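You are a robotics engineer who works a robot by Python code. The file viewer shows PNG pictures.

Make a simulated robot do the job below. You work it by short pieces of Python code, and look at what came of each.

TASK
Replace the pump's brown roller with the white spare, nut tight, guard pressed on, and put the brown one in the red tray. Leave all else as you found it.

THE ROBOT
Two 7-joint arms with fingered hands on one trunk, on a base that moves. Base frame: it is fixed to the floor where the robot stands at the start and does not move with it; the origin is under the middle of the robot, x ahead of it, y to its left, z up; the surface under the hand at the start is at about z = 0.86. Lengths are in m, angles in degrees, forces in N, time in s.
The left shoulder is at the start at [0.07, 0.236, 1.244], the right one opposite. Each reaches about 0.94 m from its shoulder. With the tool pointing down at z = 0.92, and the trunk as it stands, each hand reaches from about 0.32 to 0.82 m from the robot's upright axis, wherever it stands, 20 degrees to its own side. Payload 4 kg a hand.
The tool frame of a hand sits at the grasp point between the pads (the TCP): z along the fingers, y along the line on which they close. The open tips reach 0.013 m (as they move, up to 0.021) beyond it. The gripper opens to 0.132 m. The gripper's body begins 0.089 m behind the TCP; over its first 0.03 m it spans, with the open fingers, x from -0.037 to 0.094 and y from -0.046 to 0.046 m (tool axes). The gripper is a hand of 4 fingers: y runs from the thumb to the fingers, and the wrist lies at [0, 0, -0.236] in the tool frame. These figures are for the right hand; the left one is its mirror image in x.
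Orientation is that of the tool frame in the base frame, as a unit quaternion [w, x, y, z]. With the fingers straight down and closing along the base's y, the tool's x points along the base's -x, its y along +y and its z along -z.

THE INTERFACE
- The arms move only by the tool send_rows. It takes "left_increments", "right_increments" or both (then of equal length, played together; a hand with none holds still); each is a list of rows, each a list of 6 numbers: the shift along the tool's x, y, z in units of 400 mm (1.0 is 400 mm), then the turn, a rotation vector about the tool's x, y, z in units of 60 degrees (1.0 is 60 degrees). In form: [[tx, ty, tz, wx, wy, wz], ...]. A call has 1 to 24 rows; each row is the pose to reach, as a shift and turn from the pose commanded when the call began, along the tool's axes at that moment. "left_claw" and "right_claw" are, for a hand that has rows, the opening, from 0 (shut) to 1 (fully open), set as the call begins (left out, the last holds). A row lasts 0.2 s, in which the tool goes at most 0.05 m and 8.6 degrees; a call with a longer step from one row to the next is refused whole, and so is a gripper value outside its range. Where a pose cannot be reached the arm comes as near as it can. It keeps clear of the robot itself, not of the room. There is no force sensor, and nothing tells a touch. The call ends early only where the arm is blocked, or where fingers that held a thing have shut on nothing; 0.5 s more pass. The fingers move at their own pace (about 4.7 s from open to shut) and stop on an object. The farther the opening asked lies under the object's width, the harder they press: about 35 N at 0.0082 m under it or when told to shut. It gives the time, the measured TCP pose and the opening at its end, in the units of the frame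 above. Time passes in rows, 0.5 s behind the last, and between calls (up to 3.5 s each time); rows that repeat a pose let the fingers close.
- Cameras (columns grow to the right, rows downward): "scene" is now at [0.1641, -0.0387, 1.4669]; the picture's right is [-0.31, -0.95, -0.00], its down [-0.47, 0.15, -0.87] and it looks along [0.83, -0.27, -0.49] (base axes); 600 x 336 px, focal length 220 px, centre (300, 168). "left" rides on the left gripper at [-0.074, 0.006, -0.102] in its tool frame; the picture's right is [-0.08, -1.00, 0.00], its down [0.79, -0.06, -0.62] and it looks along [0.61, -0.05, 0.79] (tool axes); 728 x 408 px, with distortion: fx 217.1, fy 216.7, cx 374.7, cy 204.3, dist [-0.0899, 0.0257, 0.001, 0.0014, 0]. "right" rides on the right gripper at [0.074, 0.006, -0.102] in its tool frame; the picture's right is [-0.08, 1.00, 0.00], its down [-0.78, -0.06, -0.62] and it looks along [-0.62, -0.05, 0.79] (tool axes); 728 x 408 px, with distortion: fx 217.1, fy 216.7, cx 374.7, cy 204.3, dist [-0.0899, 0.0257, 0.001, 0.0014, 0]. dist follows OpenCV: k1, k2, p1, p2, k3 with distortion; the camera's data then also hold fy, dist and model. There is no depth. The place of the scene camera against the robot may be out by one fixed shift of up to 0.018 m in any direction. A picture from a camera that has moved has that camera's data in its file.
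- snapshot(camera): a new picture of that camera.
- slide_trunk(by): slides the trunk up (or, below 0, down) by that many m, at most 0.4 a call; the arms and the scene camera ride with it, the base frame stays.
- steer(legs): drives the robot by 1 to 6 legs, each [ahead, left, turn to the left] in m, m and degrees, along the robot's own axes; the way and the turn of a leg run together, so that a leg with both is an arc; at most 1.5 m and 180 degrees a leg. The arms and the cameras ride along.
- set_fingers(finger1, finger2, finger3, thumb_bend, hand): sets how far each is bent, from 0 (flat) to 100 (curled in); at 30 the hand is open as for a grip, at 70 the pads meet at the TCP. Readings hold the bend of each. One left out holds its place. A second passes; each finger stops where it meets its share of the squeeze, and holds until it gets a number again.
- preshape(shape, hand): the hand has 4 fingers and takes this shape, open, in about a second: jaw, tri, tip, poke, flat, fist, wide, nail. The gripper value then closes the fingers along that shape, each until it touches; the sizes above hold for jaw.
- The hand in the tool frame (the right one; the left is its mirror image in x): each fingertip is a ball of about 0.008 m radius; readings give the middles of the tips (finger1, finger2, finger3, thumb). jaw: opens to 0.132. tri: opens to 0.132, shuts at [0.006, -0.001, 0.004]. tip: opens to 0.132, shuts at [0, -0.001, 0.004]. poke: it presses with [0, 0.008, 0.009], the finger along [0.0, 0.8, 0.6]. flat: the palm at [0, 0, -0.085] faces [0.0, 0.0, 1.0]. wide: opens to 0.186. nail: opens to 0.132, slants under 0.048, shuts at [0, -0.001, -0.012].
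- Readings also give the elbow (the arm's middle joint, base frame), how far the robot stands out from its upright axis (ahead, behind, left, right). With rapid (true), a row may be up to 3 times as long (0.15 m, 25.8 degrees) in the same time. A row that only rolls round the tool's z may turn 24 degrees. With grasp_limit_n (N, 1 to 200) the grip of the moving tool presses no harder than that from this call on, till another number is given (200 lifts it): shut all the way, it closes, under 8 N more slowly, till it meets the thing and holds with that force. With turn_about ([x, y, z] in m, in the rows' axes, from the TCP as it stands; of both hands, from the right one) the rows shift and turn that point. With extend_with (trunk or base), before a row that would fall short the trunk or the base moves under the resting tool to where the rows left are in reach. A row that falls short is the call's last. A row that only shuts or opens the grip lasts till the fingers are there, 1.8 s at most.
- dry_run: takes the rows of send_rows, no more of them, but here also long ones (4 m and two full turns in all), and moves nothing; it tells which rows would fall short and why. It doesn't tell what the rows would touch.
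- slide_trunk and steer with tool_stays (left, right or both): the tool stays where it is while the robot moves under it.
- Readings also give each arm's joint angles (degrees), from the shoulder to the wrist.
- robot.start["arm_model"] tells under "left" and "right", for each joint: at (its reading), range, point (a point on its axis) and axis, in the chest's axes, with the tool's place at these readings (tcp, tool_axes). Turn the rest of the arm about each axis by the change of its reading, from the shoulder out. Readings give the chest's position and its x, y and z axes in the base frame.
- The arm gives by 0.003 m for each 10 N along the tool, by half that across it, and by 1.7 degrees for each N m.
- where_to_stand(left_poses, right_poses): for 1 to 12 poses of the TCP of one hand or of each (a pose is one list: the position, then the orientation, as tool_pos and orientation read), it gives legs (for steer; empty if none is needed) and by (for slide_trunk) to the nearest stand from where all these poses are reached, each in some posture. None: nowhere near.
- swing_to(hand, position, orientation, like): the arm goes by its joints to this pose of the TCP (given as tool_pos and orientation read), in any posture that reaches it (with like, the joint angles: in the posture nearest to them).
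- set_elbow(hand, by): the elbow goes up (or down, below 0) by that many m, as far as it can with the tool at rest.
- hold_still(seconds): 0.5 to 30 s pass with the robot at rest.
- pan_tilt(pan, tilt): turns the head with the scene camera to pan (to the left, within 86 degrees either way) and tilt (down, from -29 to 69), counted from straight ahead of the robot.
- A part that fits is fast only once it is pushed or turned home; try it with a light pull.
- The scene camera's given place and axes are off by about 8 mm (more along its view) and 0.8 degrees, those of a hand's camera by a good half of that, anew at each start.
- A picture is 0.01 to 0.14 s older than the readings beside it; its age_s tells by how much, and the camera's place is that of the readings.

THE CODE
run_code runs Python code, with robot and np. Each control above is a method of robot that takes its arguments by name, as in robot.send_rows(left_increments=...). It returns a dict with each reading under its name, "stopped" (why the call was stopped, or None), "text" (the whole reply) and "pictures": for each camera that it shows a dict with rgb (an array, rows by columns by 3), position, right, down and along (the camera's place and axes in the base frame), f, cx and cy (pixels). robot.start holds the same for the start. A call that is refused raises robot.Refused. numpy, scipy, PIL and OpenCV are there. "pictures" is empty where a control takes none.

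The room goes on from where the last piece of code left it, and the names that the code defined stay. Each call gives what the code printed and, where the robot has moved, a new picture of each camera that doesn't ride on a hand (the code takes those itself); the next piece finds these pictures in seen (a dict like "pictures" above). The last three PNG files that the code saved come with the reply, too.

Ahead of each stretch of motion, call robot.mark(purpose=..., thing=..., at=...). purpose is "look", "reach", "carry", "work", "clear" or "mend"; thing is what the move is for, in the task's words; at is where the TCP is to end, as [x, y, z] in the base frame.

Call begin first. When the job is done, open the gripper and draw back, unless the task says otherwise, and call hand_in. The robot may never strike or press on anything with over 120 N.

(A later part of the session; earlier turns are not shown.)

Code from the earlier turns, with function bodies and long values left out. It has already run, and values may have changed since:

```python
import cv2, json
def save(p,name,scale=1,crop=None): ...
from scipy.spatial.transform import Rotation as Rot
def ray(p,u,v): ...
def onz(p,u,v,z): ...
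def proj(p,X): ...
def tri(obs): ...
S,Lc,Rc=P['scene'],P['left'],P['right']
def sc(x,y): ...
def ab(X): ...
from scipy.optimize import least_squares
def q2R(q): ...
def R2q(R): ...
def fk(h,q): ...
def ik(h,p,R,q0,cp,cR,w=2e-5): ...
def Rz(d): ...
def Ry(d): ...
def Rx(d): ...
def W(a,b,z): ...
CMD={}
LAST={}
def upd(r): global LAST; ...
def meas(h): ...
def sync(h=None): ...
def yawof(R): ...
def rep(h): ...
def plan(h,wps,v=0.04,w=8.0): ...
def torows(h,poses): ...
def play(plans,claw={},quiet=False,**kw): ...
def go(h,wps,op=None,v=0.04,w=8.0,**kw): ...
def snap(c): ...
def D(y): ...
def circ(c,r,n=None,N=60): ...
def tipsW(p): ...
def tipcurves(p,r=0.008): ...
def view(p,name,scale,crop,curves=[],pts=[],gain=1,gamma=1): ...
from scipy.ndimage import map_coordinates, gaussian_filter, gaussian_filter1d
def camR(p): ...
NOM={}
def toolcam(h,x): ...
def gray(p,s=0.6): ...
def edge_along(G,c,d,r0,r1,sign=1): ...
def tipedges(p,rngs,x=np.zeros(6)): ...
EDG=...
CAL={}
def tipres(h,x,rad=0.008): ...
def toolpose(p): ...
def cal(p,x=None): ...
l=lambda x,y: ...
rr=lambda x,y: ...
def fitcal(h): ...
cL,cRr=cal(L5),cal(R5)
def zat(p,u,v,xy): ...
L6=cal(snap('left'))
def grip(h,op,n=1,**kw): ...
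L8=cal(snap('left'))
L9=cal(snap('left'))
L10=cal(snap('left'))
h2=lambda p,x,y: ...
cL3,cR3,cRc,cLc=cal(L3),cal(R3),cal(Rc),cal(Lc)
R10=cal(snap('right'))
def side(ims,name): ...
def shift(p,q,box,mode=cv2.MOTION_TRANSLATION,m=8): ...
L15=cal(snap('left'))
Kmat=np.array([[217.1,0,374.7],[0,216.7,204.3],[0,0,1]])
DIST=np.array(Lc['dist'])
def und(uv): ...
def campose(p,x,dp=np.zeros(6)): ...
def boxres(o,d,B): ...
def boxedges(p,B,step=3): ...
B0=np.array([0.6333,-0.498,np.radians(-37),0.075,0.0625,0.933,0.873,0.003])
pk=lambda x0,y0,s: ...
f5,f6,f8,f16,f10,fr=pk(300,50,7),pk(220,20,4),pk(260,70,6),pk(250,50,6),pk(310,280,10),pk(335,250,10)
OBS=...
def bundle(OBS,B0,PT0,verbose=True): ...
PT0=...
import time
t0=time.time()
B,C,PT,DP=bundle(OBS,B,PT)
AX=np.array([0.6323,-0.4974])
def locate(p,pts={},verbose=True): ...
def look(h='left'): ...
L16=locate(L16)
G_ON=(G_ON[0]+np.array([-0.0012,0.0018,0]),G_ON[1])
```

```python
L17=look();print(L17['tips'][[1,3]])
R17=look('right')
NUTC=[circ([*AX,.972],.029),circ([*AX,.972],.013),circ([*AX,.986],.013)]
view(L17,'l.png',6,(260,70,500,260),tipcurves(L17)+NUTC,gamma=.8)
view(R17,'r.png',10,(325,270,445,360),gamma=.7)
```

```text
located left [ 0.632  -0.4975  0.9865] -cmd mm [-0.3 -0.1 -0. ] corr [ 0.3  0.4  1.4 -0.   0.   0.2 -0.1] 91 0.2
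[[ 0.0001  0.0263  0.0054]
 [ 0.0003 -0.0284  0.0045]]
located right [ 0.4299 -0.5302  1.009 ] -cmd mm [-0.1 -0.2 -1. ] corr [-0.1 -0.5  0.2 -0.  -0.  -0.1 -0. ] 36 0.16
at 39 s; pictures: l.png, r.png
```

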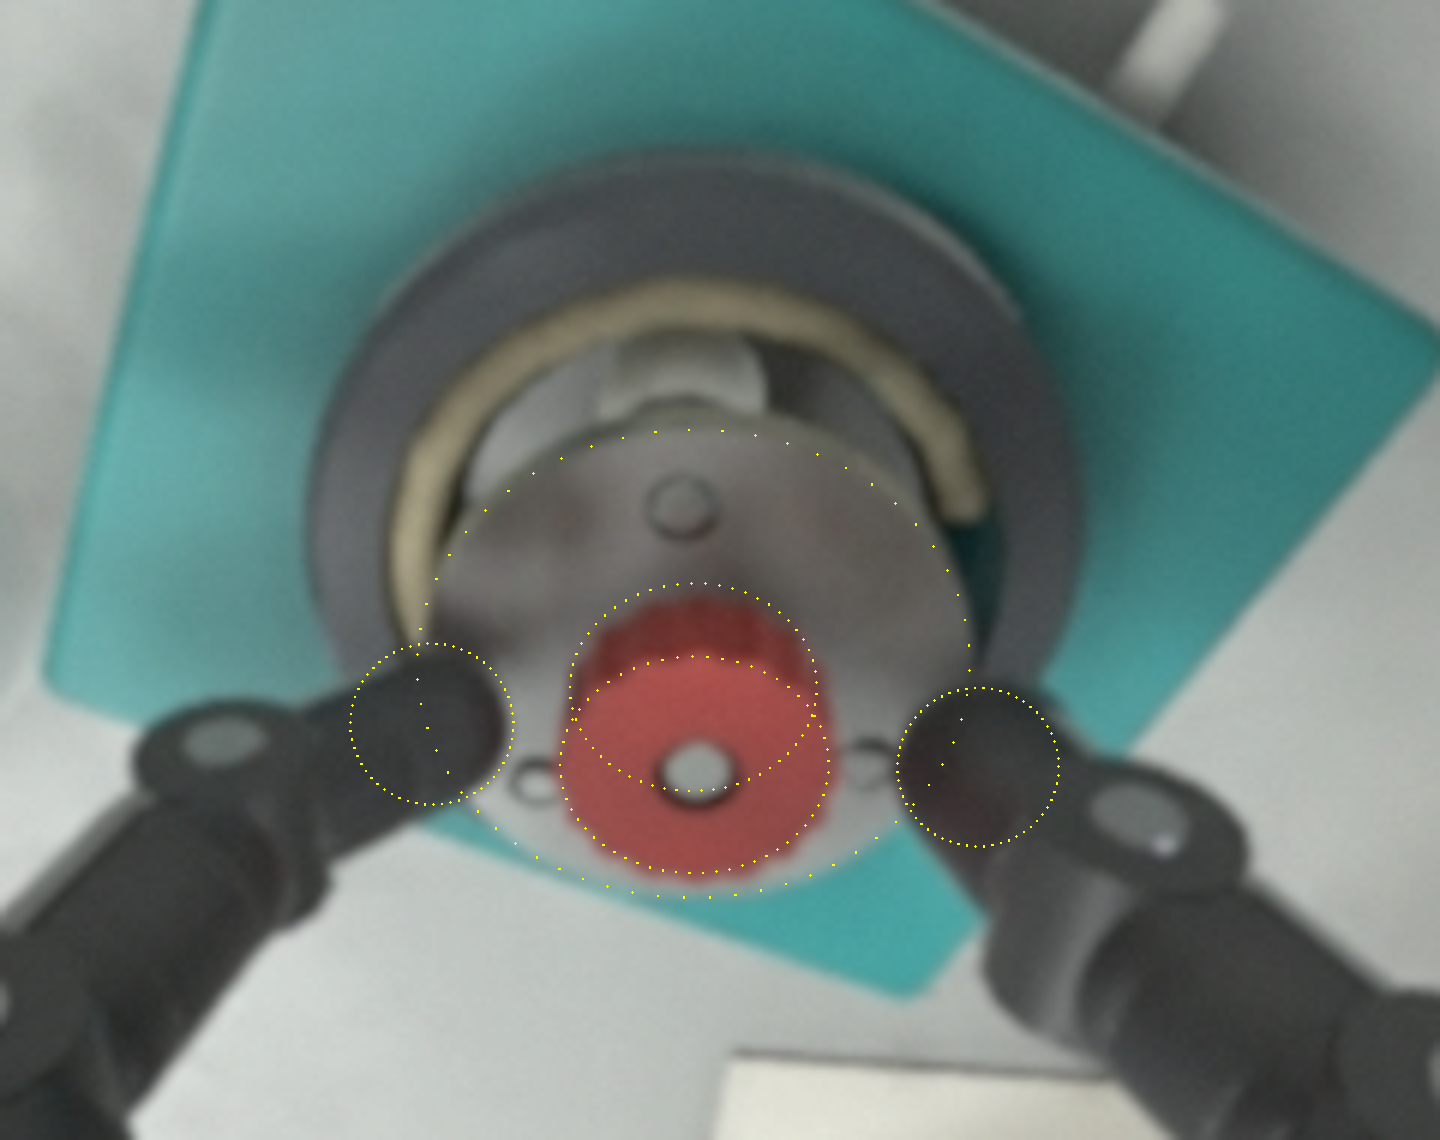

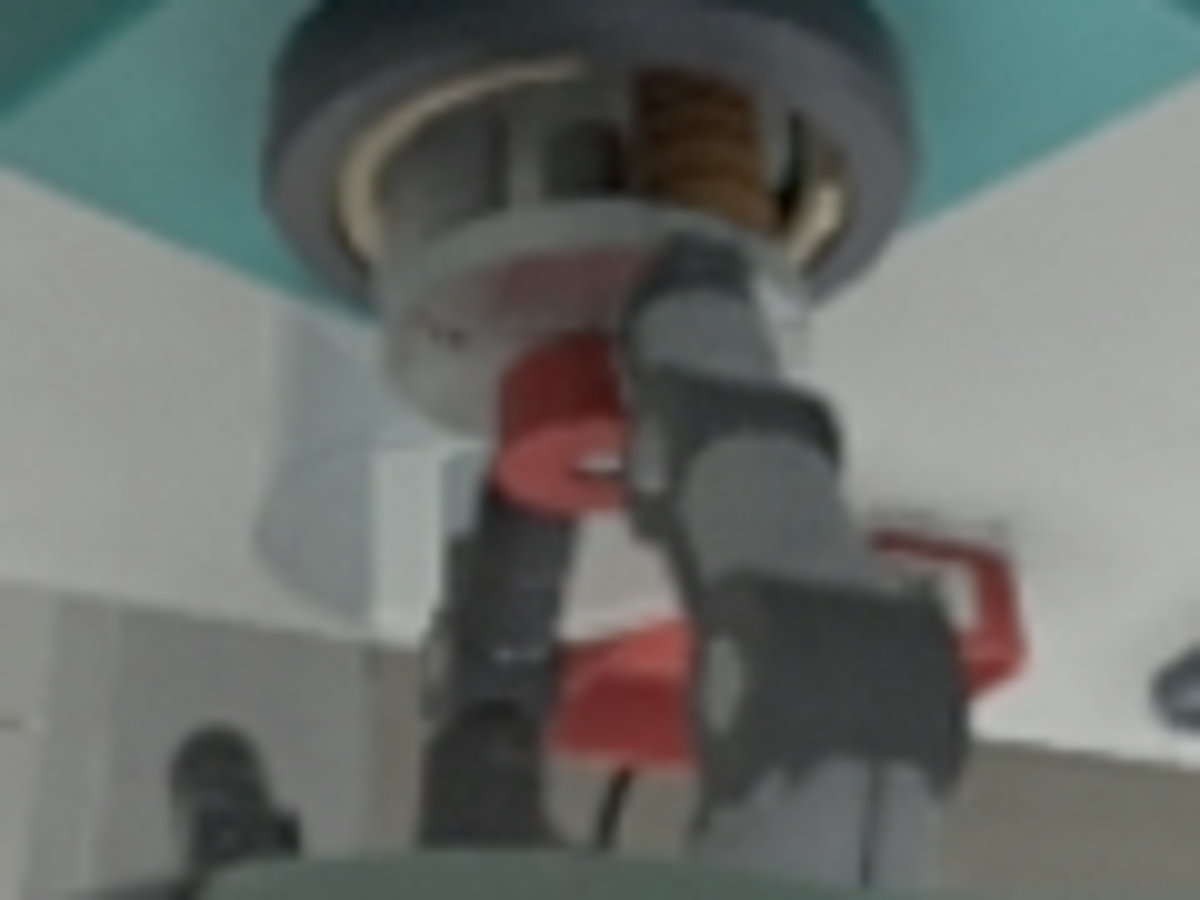

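```python
grip('left',0,grasp_limit_n=25)
L18=look();print(L18['tips'][[1,3]])
robot.mark(purpose='work',thing='nut',at=[*AX,0.9868])
go('left',[([*AX,0.9868],D(-60))],w=6)
L19=look();print(L19['tips'][[1,3]])
R19=look('right')
side([view(p,None,4,(270,80,480,250),NUTC+[circ(PT[k],.003) for k in 'ABC'],gamma=.8) for p in (L18,L19)],'l.png')
view(R19,'r.png',10,(325,270,445,360),gamma=.7)
```

```text
left t 40.8 pos [ 0.6309 -0.496   0.9865] err mm [-1.4  1.4  0. ] rot err [ 0.06  0.48 -0.11] yaw -105.1 open 0.0203 bend [12.0, 64.0, 13.0, 64.0] q [113.6, 11.1, -131.6, 87.8, -53.7, 24.6, -162.5] stopped None
located left [ 0.6313 -0.4982  0.9858] -cmd mm [-1.  -0.8 -0.7] corr [-0.5  0.2  0.2 -0.   0.1 -0.  -0.1] 94 0.26
[[ 0.0006  0.0181  0.0051]
 [-0.0001 -0.018   0.0036]]
left t 43.5 pos [ 0.6313 -0.4968  0.9862] err mm [-1.   0.6 -0.6] rot err [ 0.11  0.2  -0.  ] yaw -60.0 open 0.0204 bend [16.0, 64.0, 18.0, 64.0] q [109.0, 13.9, -123.5, 86.0, -62.5, 20.3, -122.0] stopped None
located left [ 0.6321 -0.4979  0.986 ] -cmd mm [-0.2 -0.5 -0.8] corr [-0.1 -0.4  0.4  0.1  0.3  0.1 -0. ] 155 0.13
[[ 0.0006  0.0181  0.0051]
 [-0.0001 -0.018   0.0036]]
located right [ 0.429  -0.5306  1.0089] -cmd mm [-1.  -0.6 -1.1] corr [-0.7 -1.8 -0.8 -0.1  0.1 -0.2 -0. ] 33 0.14
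at 44 s; pictures: scene, l.png, r.png
```

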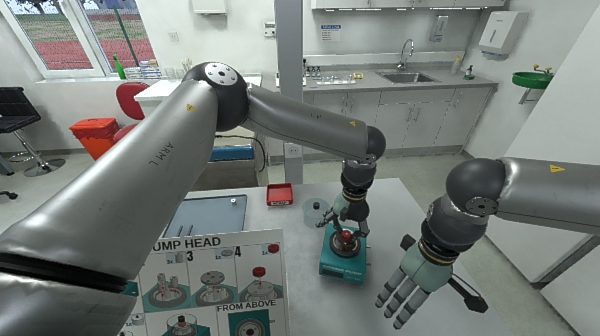

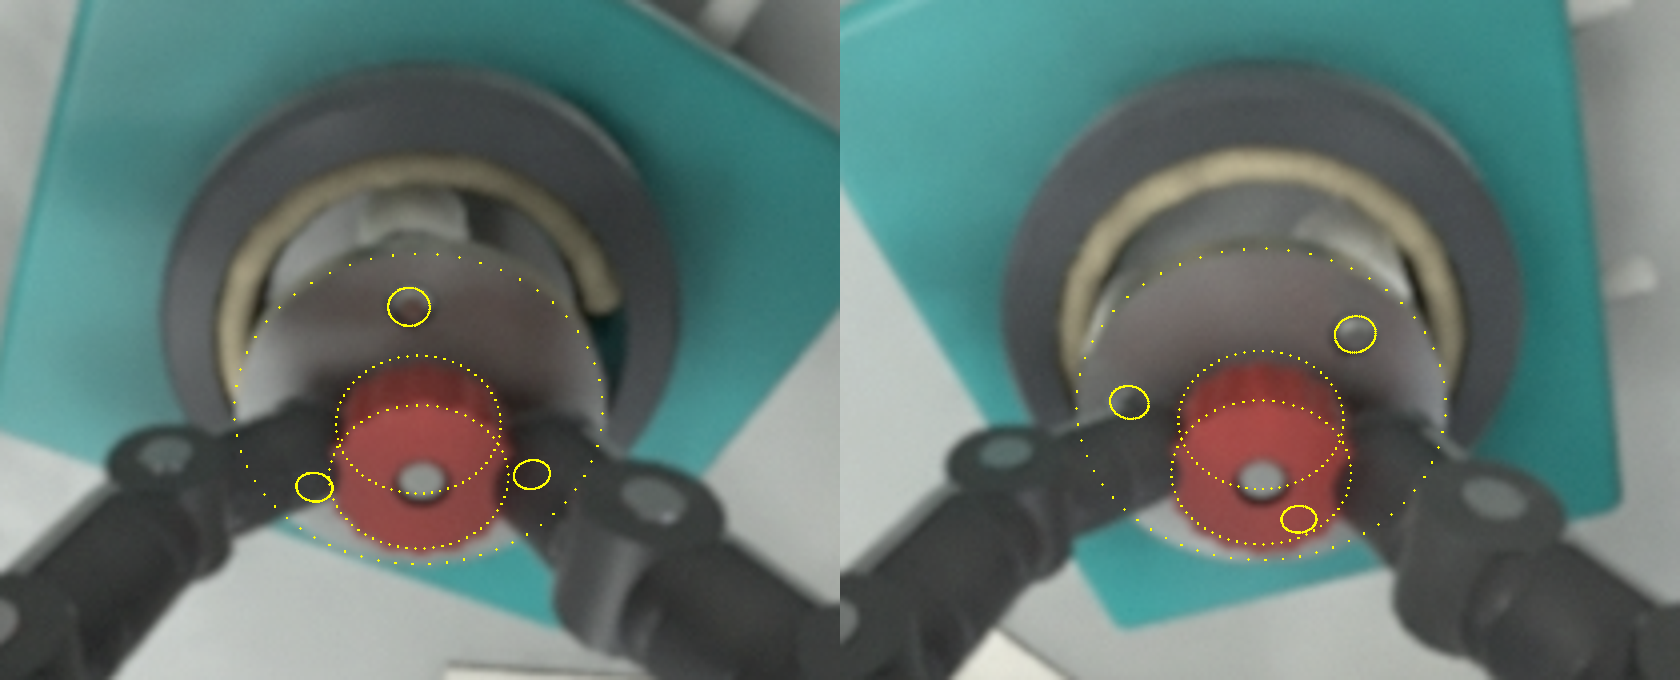

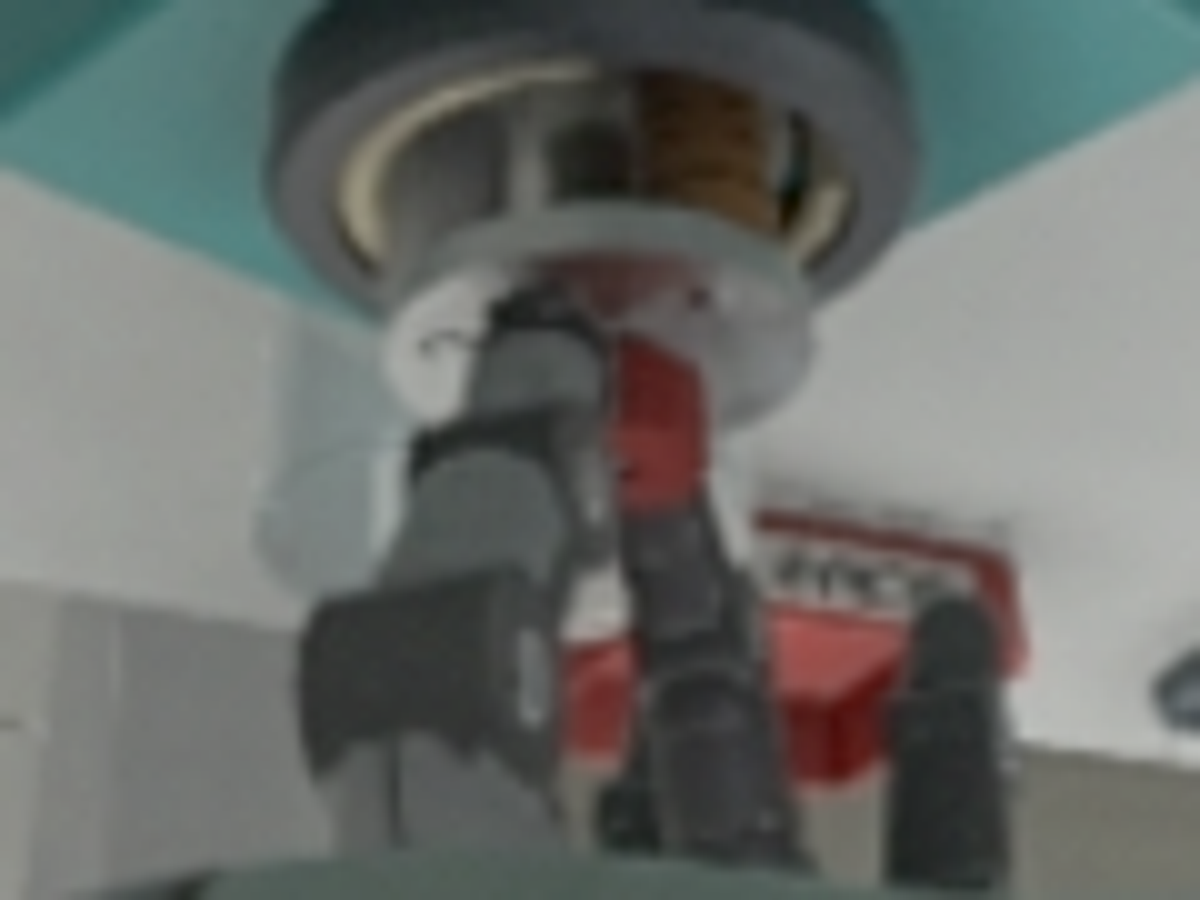

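```python
def avg(c,n=6):
    ps=[snap(c) for i in range(n)];p=dict(ps[-1]);p['rgb']=np.mean([np.asarray(q['rgb']).astype(float) for q in ps],0);return p
side([view(p,None,8,(345,160,410,230),gain=1.5) for p in (L17,L18,L19)],'l.png')
```

```text
at 44 s; pictures: l.png
```

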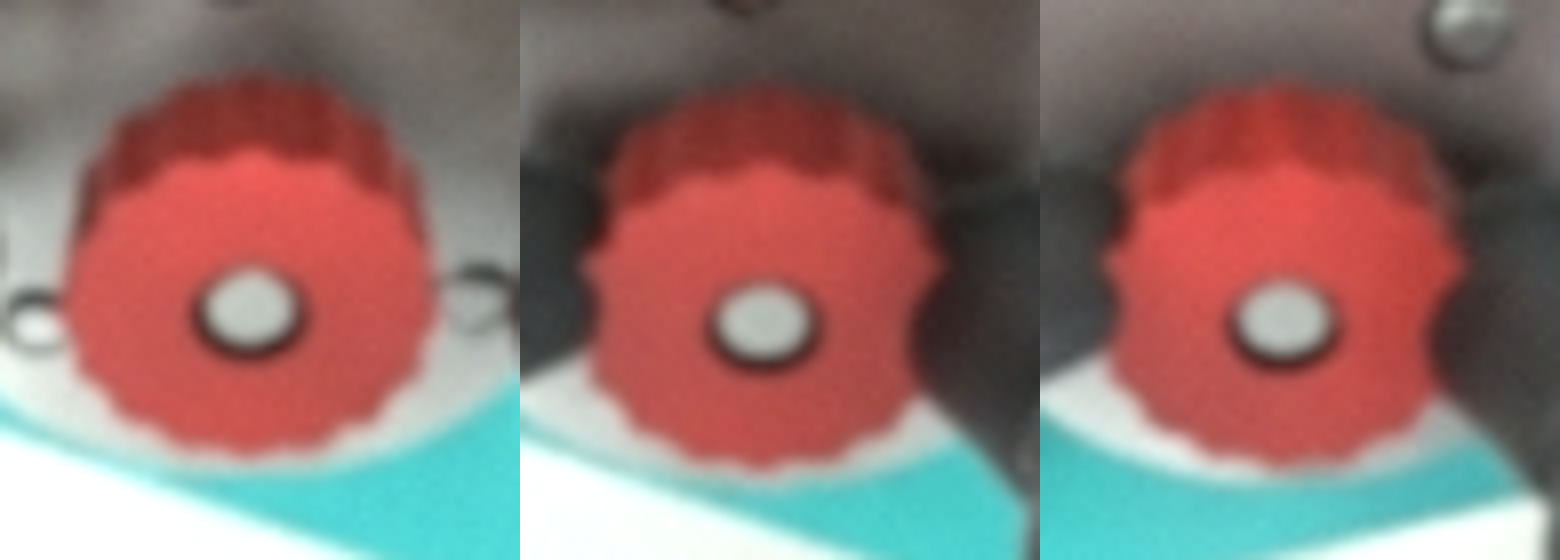

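```python
go('left',[([*AX,0.9882],D(86))],w=12)
L20=look();print(L20['tips'][[1,3]])
R20=look('right')
side([view(p,None,8,(345,160,410,230),gain=1.5) for p in (L18,L19,L20)],'l.png')
view(R20,'r.png',10,(325,270,445,360),gamma=.7)
```

```text
left t 46.5 pos [ 0.6327 -0.4951  0.9872] err mm [ 0.4  2.3 -1. ] rot err [ 0.16 -0.01  0.35] yaw 86.4 open 0.0202 bend [16.0, 64.0, 18.0, 64.0] q [104.1, 16.3, -114.9, 84.4, -70.6, 15.2, 20.6] stopped None
located left [ 0.6322 -0.497   0.9868] -cmd mm [-0.1  0.4 -1.4] corr [ -1.3   0.1   0.2  -0.1  -0.  -11.8  -0. ] 142 0.18
[[ 0.0006  0.0181  0.0051]
 [-0.0001 -0.018   0.0036]]
located right [ 0.4295 -0.5302  1.0094] -cmd mm [-0.5 -0.2 -0.6] corr [-0.3  0.3 -1.4  0.   0.2  0.1  0.1] 31 0.21
at 46 s; pictures: scene, l.png, r.png
```

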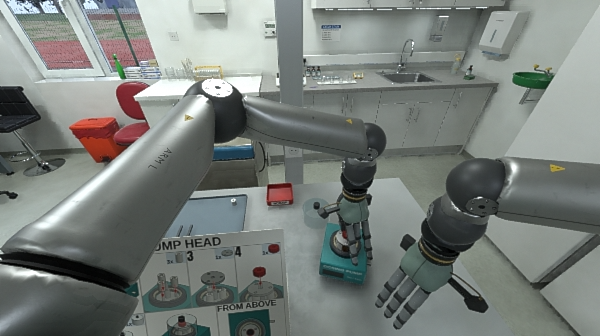

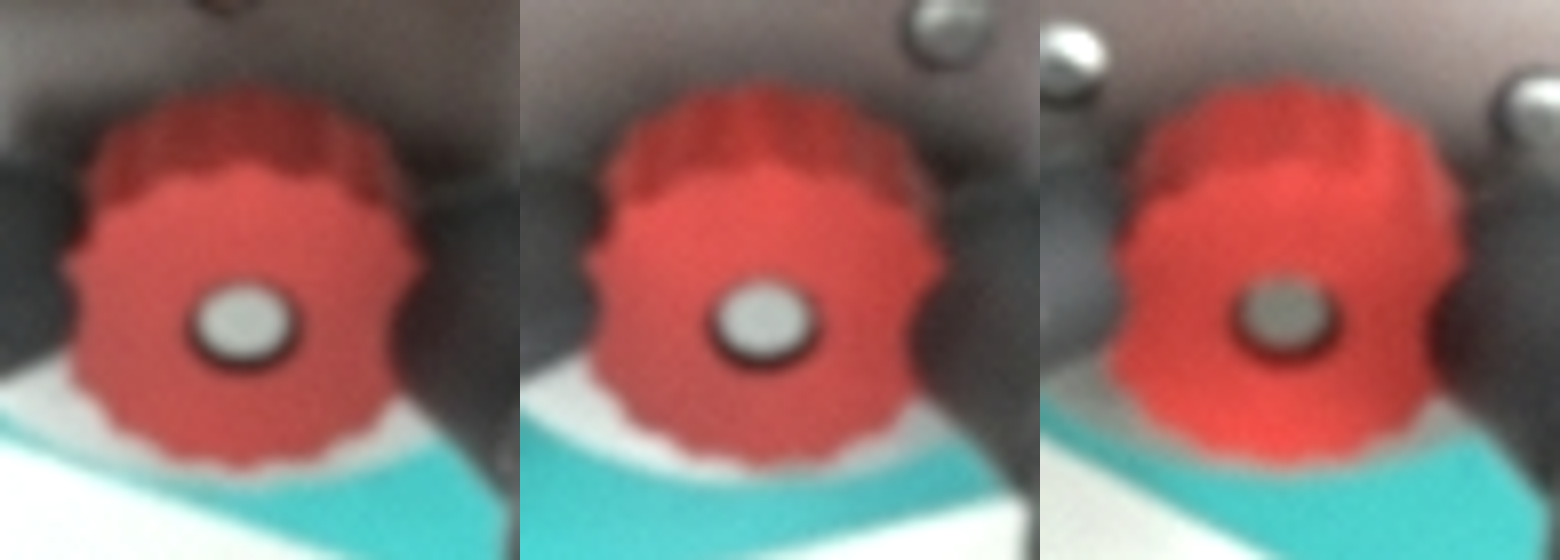

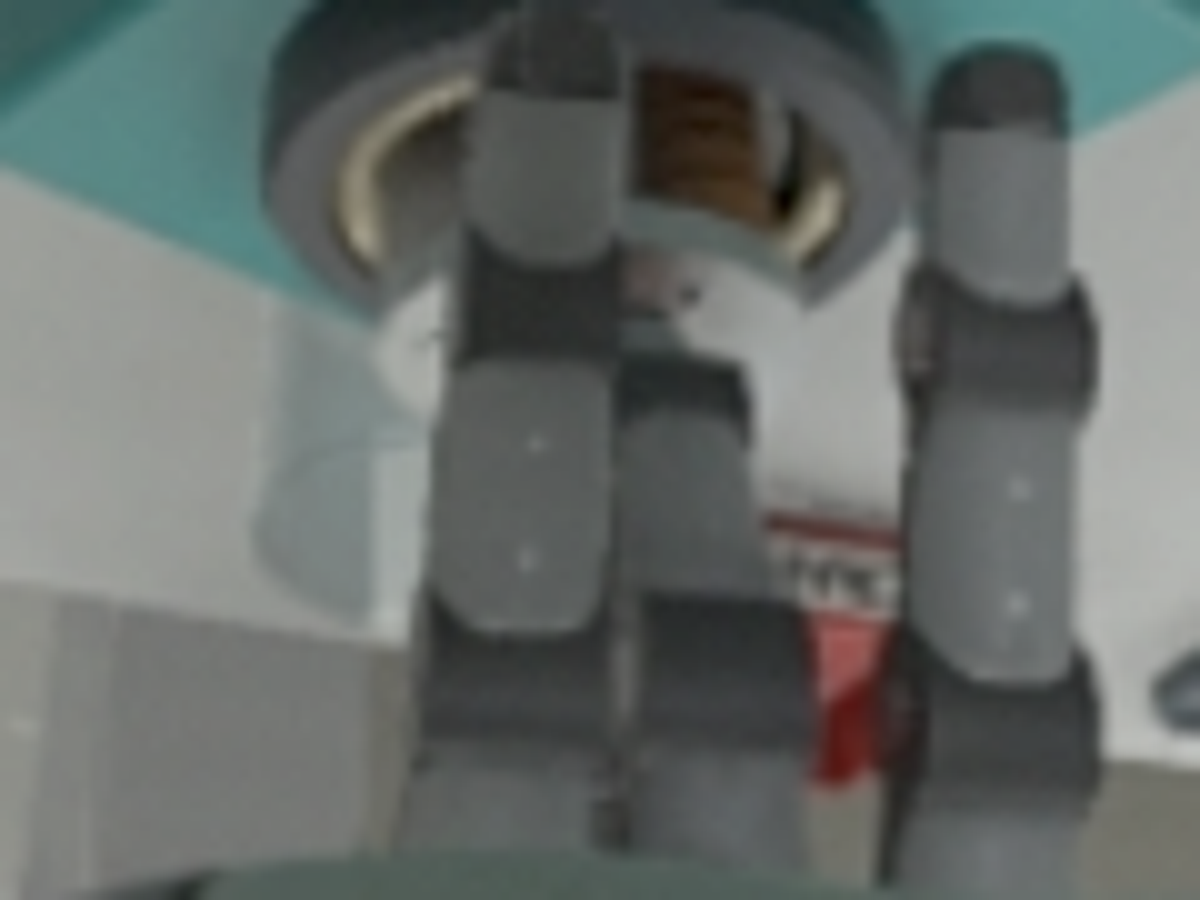

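```python
go('left',[([*AX,0.9892],D(228))],w=16)
L21=look();print(L21['tips'][[1,3]])
R21=look('right')
side([view(p,None,8,(345,160,410,230),gain=1.5) for p in (L18,L20,L21)],'l.png')
view(R21,'r.png',10,(325,270,445,360),gamma=.7)
```

```text
left t 48.7 pos [ 0.6301 -0.496   0.9883] err mm [-2.2  1.4 -0.9] rot err [-0.1  -0.05  0.41] yaw -131.6 open 0.0202 bend [16.0, 64.0, 18.0, 64.0] q [101.2, 17.4, -109.9, 83.6, -74.6, 12.2, 160.9] stopped None
located left [ 0.6296 -0.5004  0.987 ] -cmd mm [-2.7 -3.  -2.2] corr [-2.2 -3.7  0.7 -0.4 -0.  -0.4 -0.2] 97 0.81
[[ 0.0006  0.0181  0.0051]
 [-0.0001 -0.018   0.0036]]
located right [ 0.4291 -0.5303  1.0097] -cmd mm [-0.9 -0.3 -0.3] corr [-0.3  0.3 -1.3  0.   0.2  0.   0.1] 34 0.2
at 49 s; pictures: scene, l.png, r.png
```

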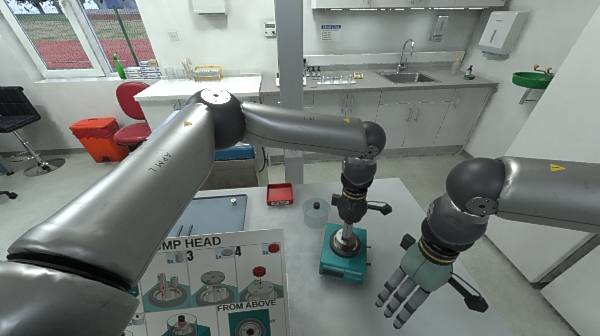

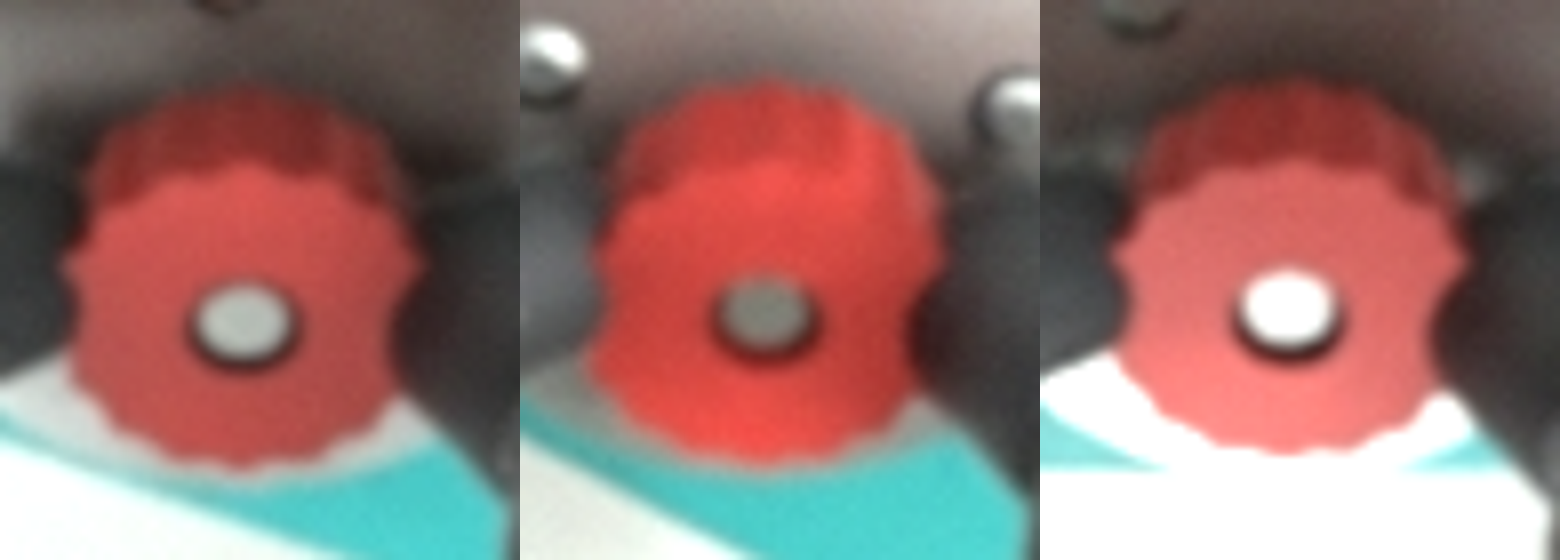

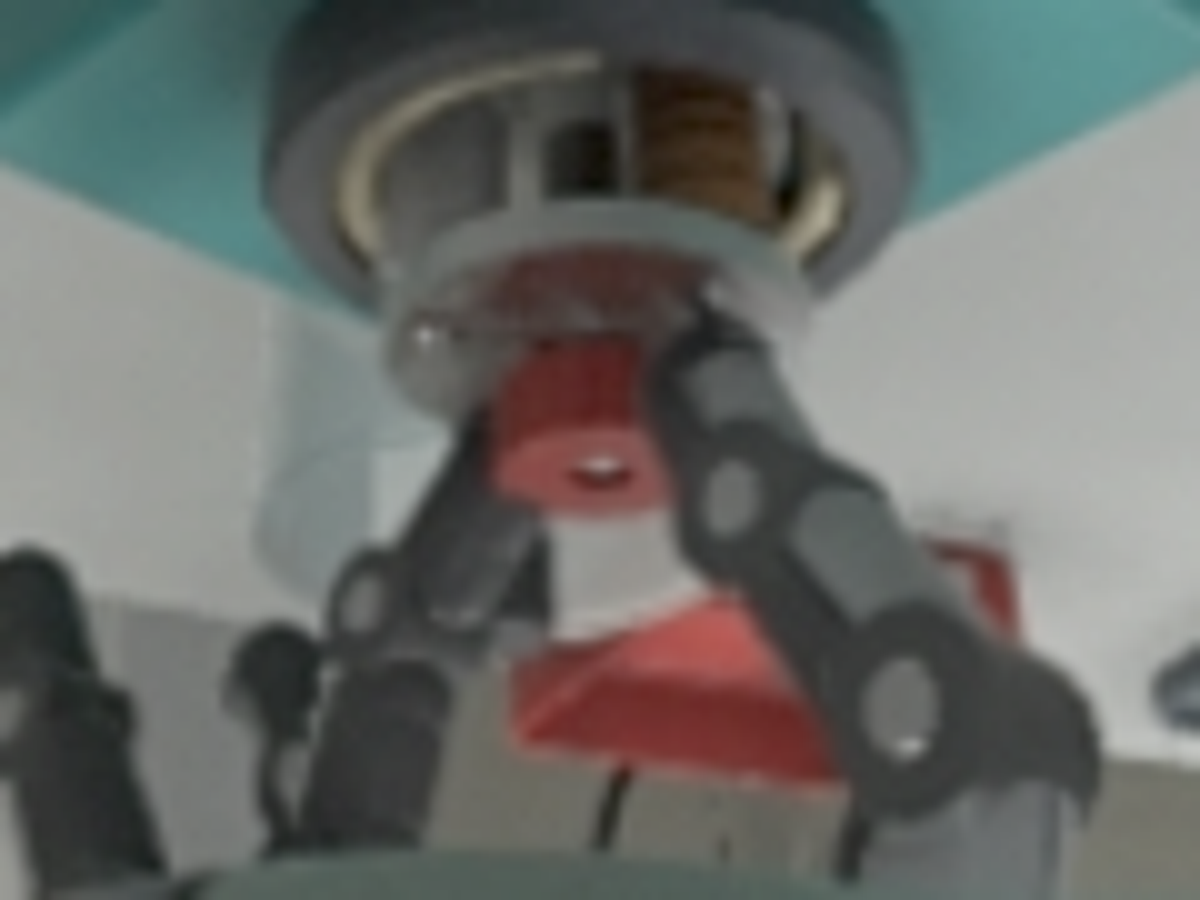

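```python
L22=look();R22=look('right')
side([view(p,None,8,(345,160,410,230),gain=1.2) for p in (L18,L21,L22)],'l.png')
side([view(p,None,12,(362,290,407,330),gamma=.7) for p in (R10,R17,R22)],'r.png')
print('pump',shift(R10,R22,(330,200,440,270)),'plate',shift(R10,R22,(365,283,395,297)),'nut',shift(R10,R22,(376,300,388,322)))
view(L22,'l2.png',3,(220,0,540,280),NUTC+[circ(PT[k],.003) for k in 'ABC'],gamma=.8)
```

```text
located left [ 0.6308 -0.4988  0.987 ] -cmd mm [-1.5 -1.4 -2.2] corr [-1.  -2.   0.7 -0.4 -0.  -0.3 -0.2] 95 0.84
located right [ 0.4292 -0.5303  1.0097] -cmd mm [-0.8 -0.3 -0.3] corr [-0.2  0.2 -1.3  0.   0.2  0.   0.1] 33 0.17
pump (array([-0.17, -0.53], dtype=float32), 0.933) plate (array([-0.28, -1.26], dtype=float32), 0.858) nut (array([ 0.58, -0.28], dtype=float32), 0.773)
at 49 s; pictures: l.png, r.png, l2.png
```

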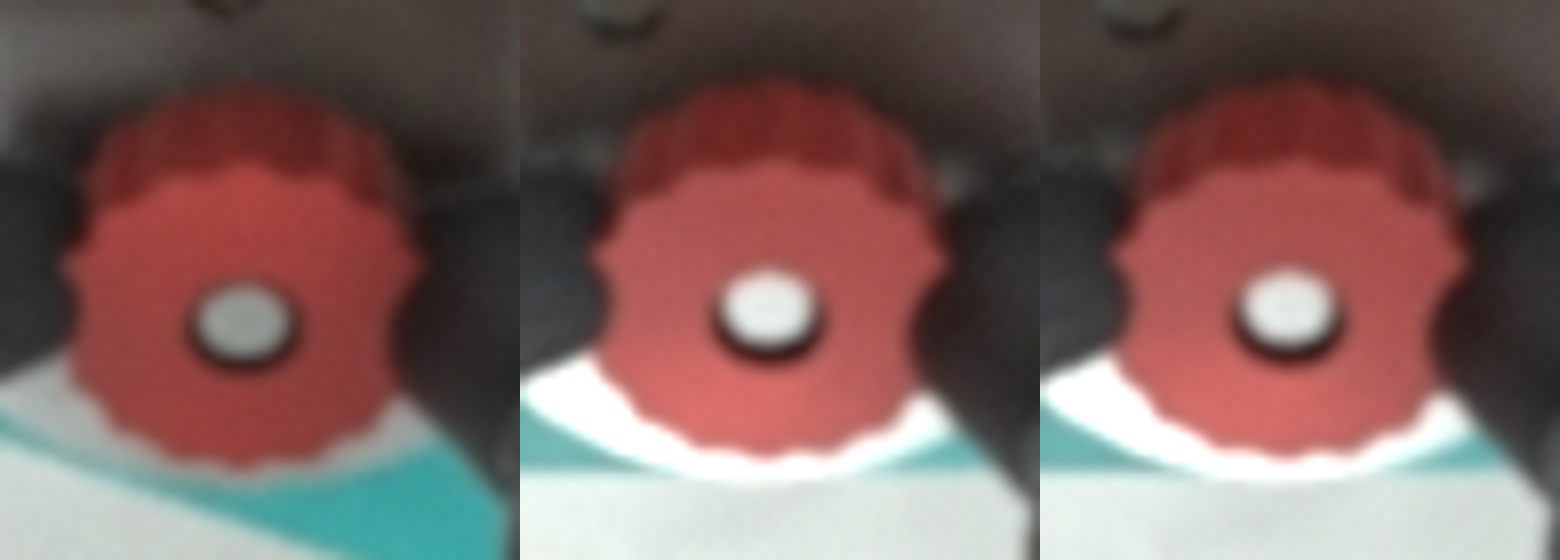

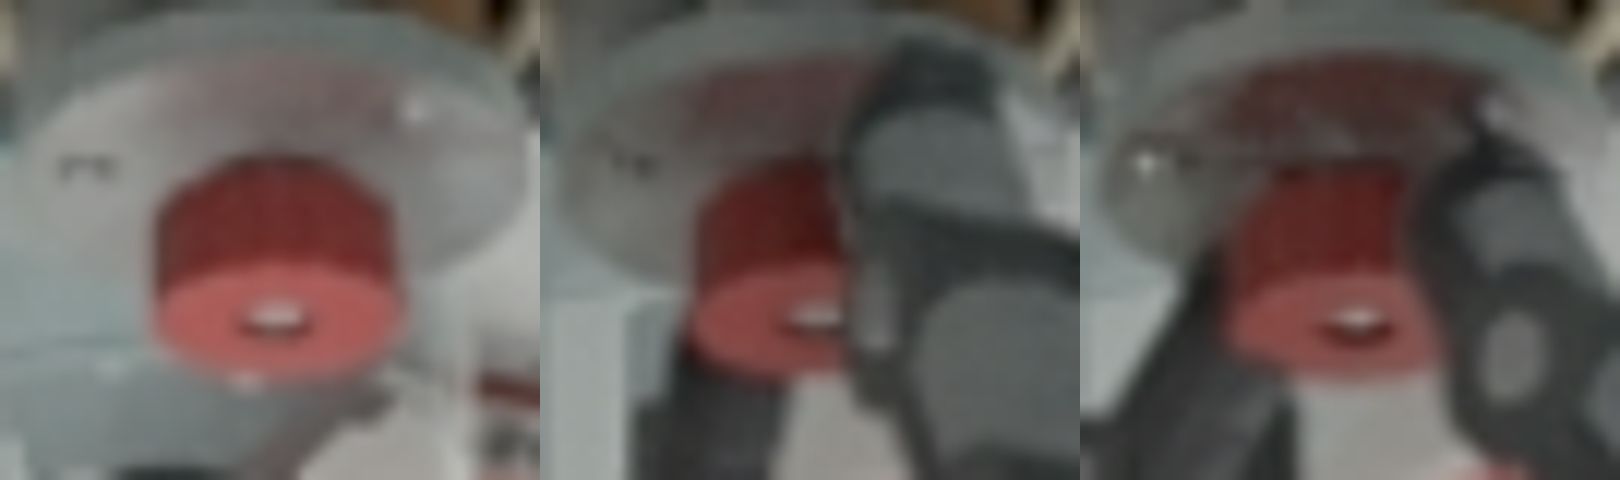

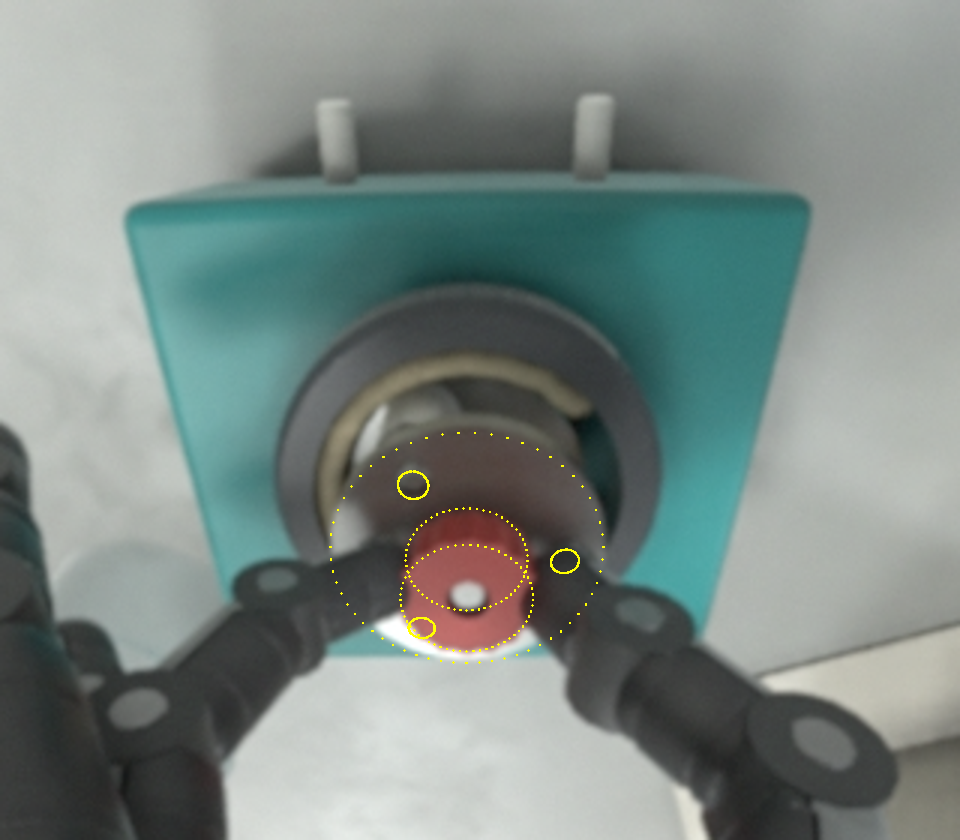

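```python
go('left',[([*AX,0.988],None),([*AX,0.988],None)],op=0.042)
r=grip('left',0.042,n=4);print(np.array(r['left_fingertips'])[[1,3]])
L23=cal(snap('left'));view(L23,'l.png',4,(260,70,500,260))
```

```text
left t 49.6 pos [ 0.6327 -0.4975  0.9879] err mm [ 0.4 -0.1 -0.1] rot err [-0.26  0.01  0.26] yaw -131.7 open 0.0277 bend [15.0, 62.0, 19.0, 62.0] q [101.3, 17.4, -109.8, 83.3, -74.7, 12.3, 160.4] stopped None
left t 51.2 pos [ 0.6325 -0.4966  0.9876] err mm [ 0.2  0.8 -0.4] rot err [0.   0.   0.16] yaw -131.8 open 0.0421 bend [1.0, 57.0, 1.0, 57.0] q [101.2, 17.2, -109.8, 83.3, -74.7, 12.3, 160.4] stopped None
[[-0.0002  0.0287  0.005 ]
 [ 0.0001 -0.0316  0.0032]]
at 51 s; pictures: scene, l.png
```

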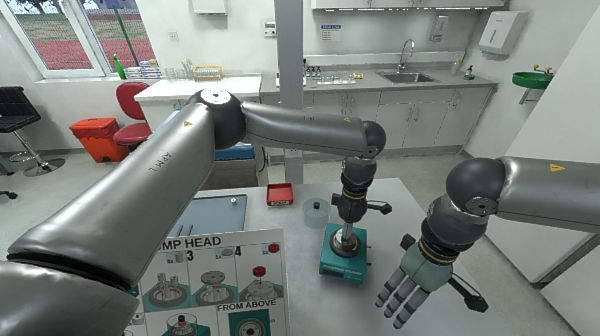

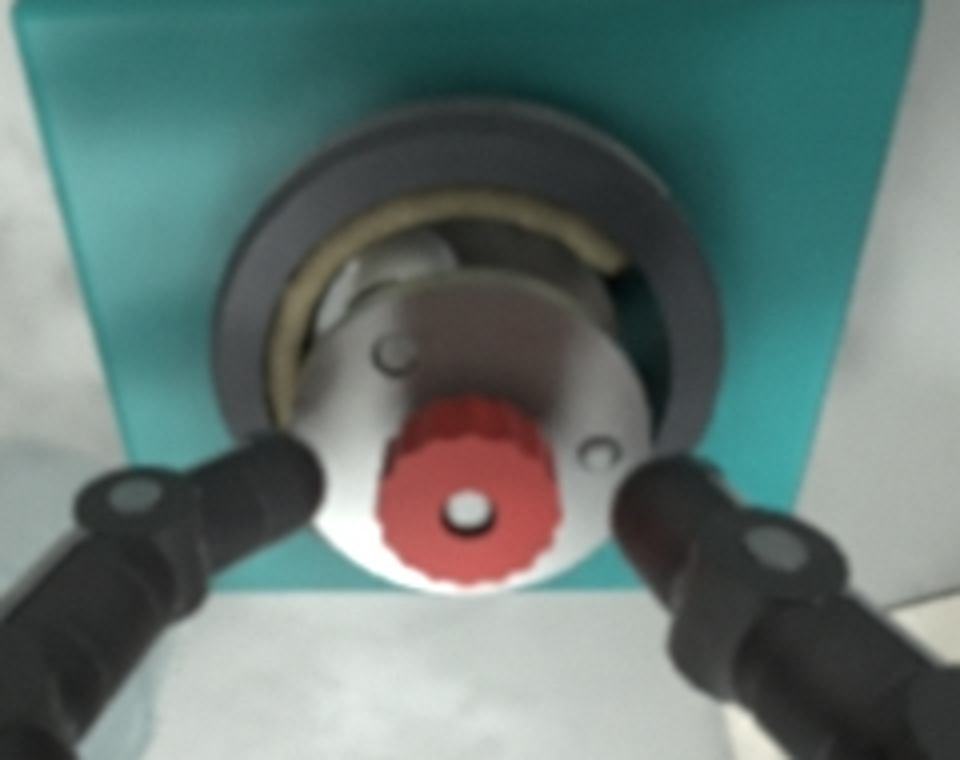

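```python
def spin(y0,y1,z,w=20,xy=None,**kw):
    p0=CMD['left'][0];p1=np.array([*(AX if xy is None else xy),z]);n=int(np.ceil(abs(y1-y0)/w))
    return play({'left':[(p0+(p1-p0)*i/n,D(y0+(y1-y0)*i/n)) for i in range(1,n+1)]},**kw)
spin(228,-105,0.9878,w=22)
grip('left',0,grasp_limit_n=18)
L24=look()
spin(-105,60,0.9898,w=18)
L25=look()
spin(60,228,0.9908,w=18)
L26=cal(snap('left'));R26=look('right')
side([view(p,None,8,(345,160,410,230),gain=1.2) for p in (L24,L25,L26)],'l.png')
side([view(p,None,12,(362,290,407,330),gamma=.7) for p in (R10,R22,R26)],'r.png')
```

```text
left t 54.8 pos [ 0.6322 -0.4968  0.9871] err mm [-0.1  0.6 -0.7] rot err [ 0.11  0.23 -0.37] yaw -105.4 open 0.0421 bend [1.0, 57.0, 1.0, 57.0] q [114.6, 10.4, -132.8, 88.0, -52.6, 25.3, -162.1] stopped None
left t 56.5 pos [ 0.6332 -0.4968  0.9862] err mm [ 0.9  0.6 -1.6] rot err [0.02 0.16 0.05] yaw -105.0 open 0.0232 bend [10.0, 64.0, 10.0, 63.0] q [114.5, 10.5, -132.8, 88.1, -52.6, 25.2, -161.8] stopped None
located left [ 0.6327 -0.4979  0.9869] -cmd mm [ 0.4 -0.5 -0.9] corr [ 0.8 -0.   0.5 -0.1 -0.   0.4 -0.1] 90 0.25
left t 59.0 pos [ 0.633  -0.4955  0.987 ] err mm [ 0.7  1.9 -2.8] rot err [0.1  0.06 0.41] yaw 60.4 open 0.0207 bend [25.0, 64.0, 22.0, 63.0] q [104.2, 16.3, -114.7, 84.3, -70.7, 15.5, -5.6] stopped None
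located left [ 0.6324 -0.4962  0.9882] -cmd mm [ 0.1  1.2 -1.6] corr [-1.3 -1.  -1.  -0.4  0.2 -2.2 -0. ] 102 0.48
left t 61.3 pos [ 0.6319 -0.4977  0.989 ] err mm [-0.4 -0.3 -1.8] rot err [-0.3   0.12  0.16] yaw -131.8 open 0.0205 bend [25.0, 64.0, 22.0, 63.0] q [101.7, 17.3, -110.4, 83.6, -74.1, 12.8, 160.8] stopped None
located right [ 0.4296 -0.5302  1.0096] -cmd mm [-0.4 -0.2 -0.4] corr [-0.4  0.2 -1.3  0.   0.2  0.   0.1] 36 0.19
at 61 s; pictures: scene, l.png, r.png
```

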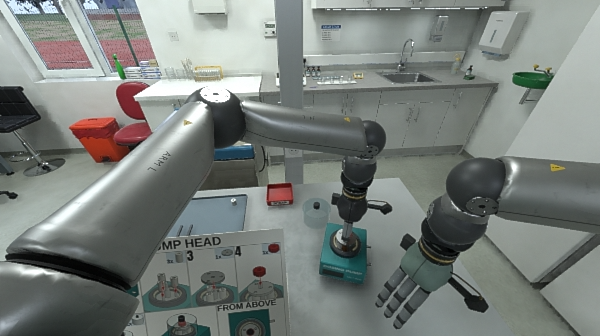

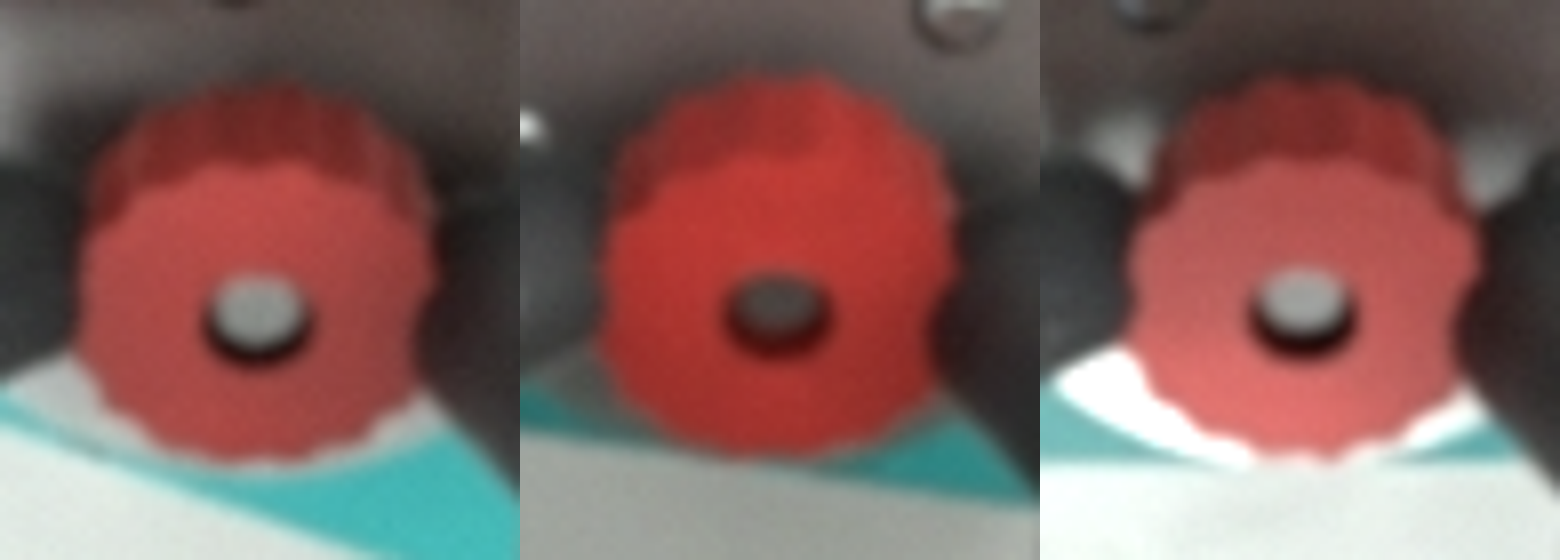

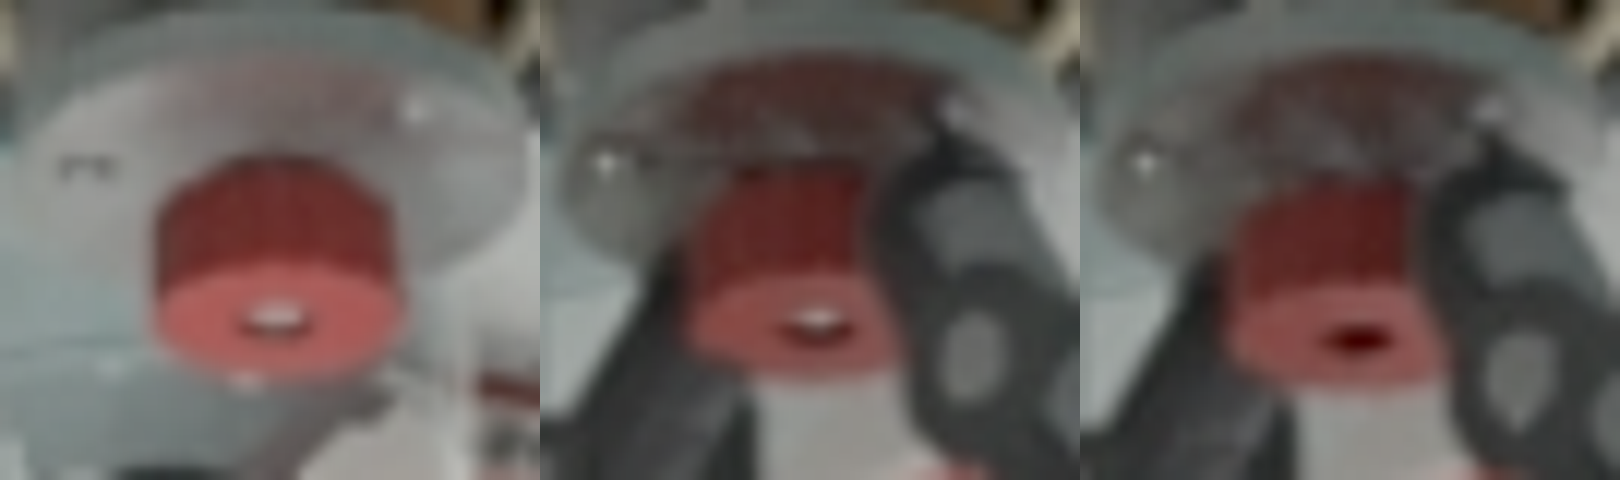

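```python
def stroke_off(z):
    play({'left':[(np.array([*AX,z]),D(228))]*6},claw={'left':0.04/0.132})
    assert LAST['left_opening']>0.033
    spin(228,-105,z,w=22,quiet=True)
    grip('left',0,grasp_limit_n=18)
    a=look()
    spin(-105,60,z+0.002,w=18)
    b=cal(snap('left'))
    spin(60,228,z+0.003,w=18)
    c=cal(snap('left'));d=look('right');print(b['tp'],c['tp'])
    side([view(p,None,8,(345,160,410,230),gain=1.2) for p in (a,b,c)],'l.png')
    return a,b,c,d
L27,L28,L29,R29=stroke_off(0.9888)
side([view(p,None,12,(362,290,407,335),gamma=.7) for p in (R22,R26,R29)],'r.png')
```

```text
left t 62.8 pos [ 0.6322 -0.4974  0.9885] err mm [-0.1  0.  -0.3] rot err [-0.09  0.21 -0.1 ] yaw -132.1 open 0.0403 bend [3.0, 58.0, 3.0, 58.0] q [101.6, 17.3, -110.5, 83.5, -74.1, 12.9, 160.3] stopped None
left t 68.2 pos [ 0.6324 -0.4963  0.9875] err mm [ 0.1  1.1 -1.3] rot err [-0.05  0.25  0.14] yaw -104.9 open 0.022 bend [13.0, 64.0, 13.0, 63.0] q [115.9, 9.7, -135.0, 88.7, -49.9, 26.4, -160.3] stopped None
located left [ 0.6325 -0.4981  0.9879] -cmd mm [ 0.2 -0.7 -0.9] corr [-0.  -2.3  0.6 -0.3 -0.   0.5 -0.1] 94 0.24
left t 70.6 pos [ 0.6337 -0.4959  0.9892] err mm [ 1.4  1.5 -1.6] rot err [-0.02  0.26  0.1 ] yaw 60.1 open 0.0218 bend [26.0, 64.0, 27.0, 63.0] q [104.0, 16.5, -114.4, 84.2, -70.8, 15.5, -6.1] stopped None
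left t 73.0 pos [ 0.632  -0.4972  0.9897] err mm [-0.3  0.2 -2.1] rot err [-0.04  0.36  0.16] yaw -131.8 open 0.0212 bend [26.0, 64.0, 27.0, 63.0] q [103.2, 16.9, -113.0, 84.1, -72.1, 14.6, 161.5] stopped None
located right [ 0.4291 -0.5304  1.0095] -cmd mm [-0.9 -0.4 -0.5] corr [-0.2  0.5 -1.2  0.1  0.2  0.   0.1] 37 0.22
[ 0.6324 -0.4974  0.9878] [ 0.6327 -0.4982  0.9897]
at 73 s; pictures: scene, l.png, r.png
```

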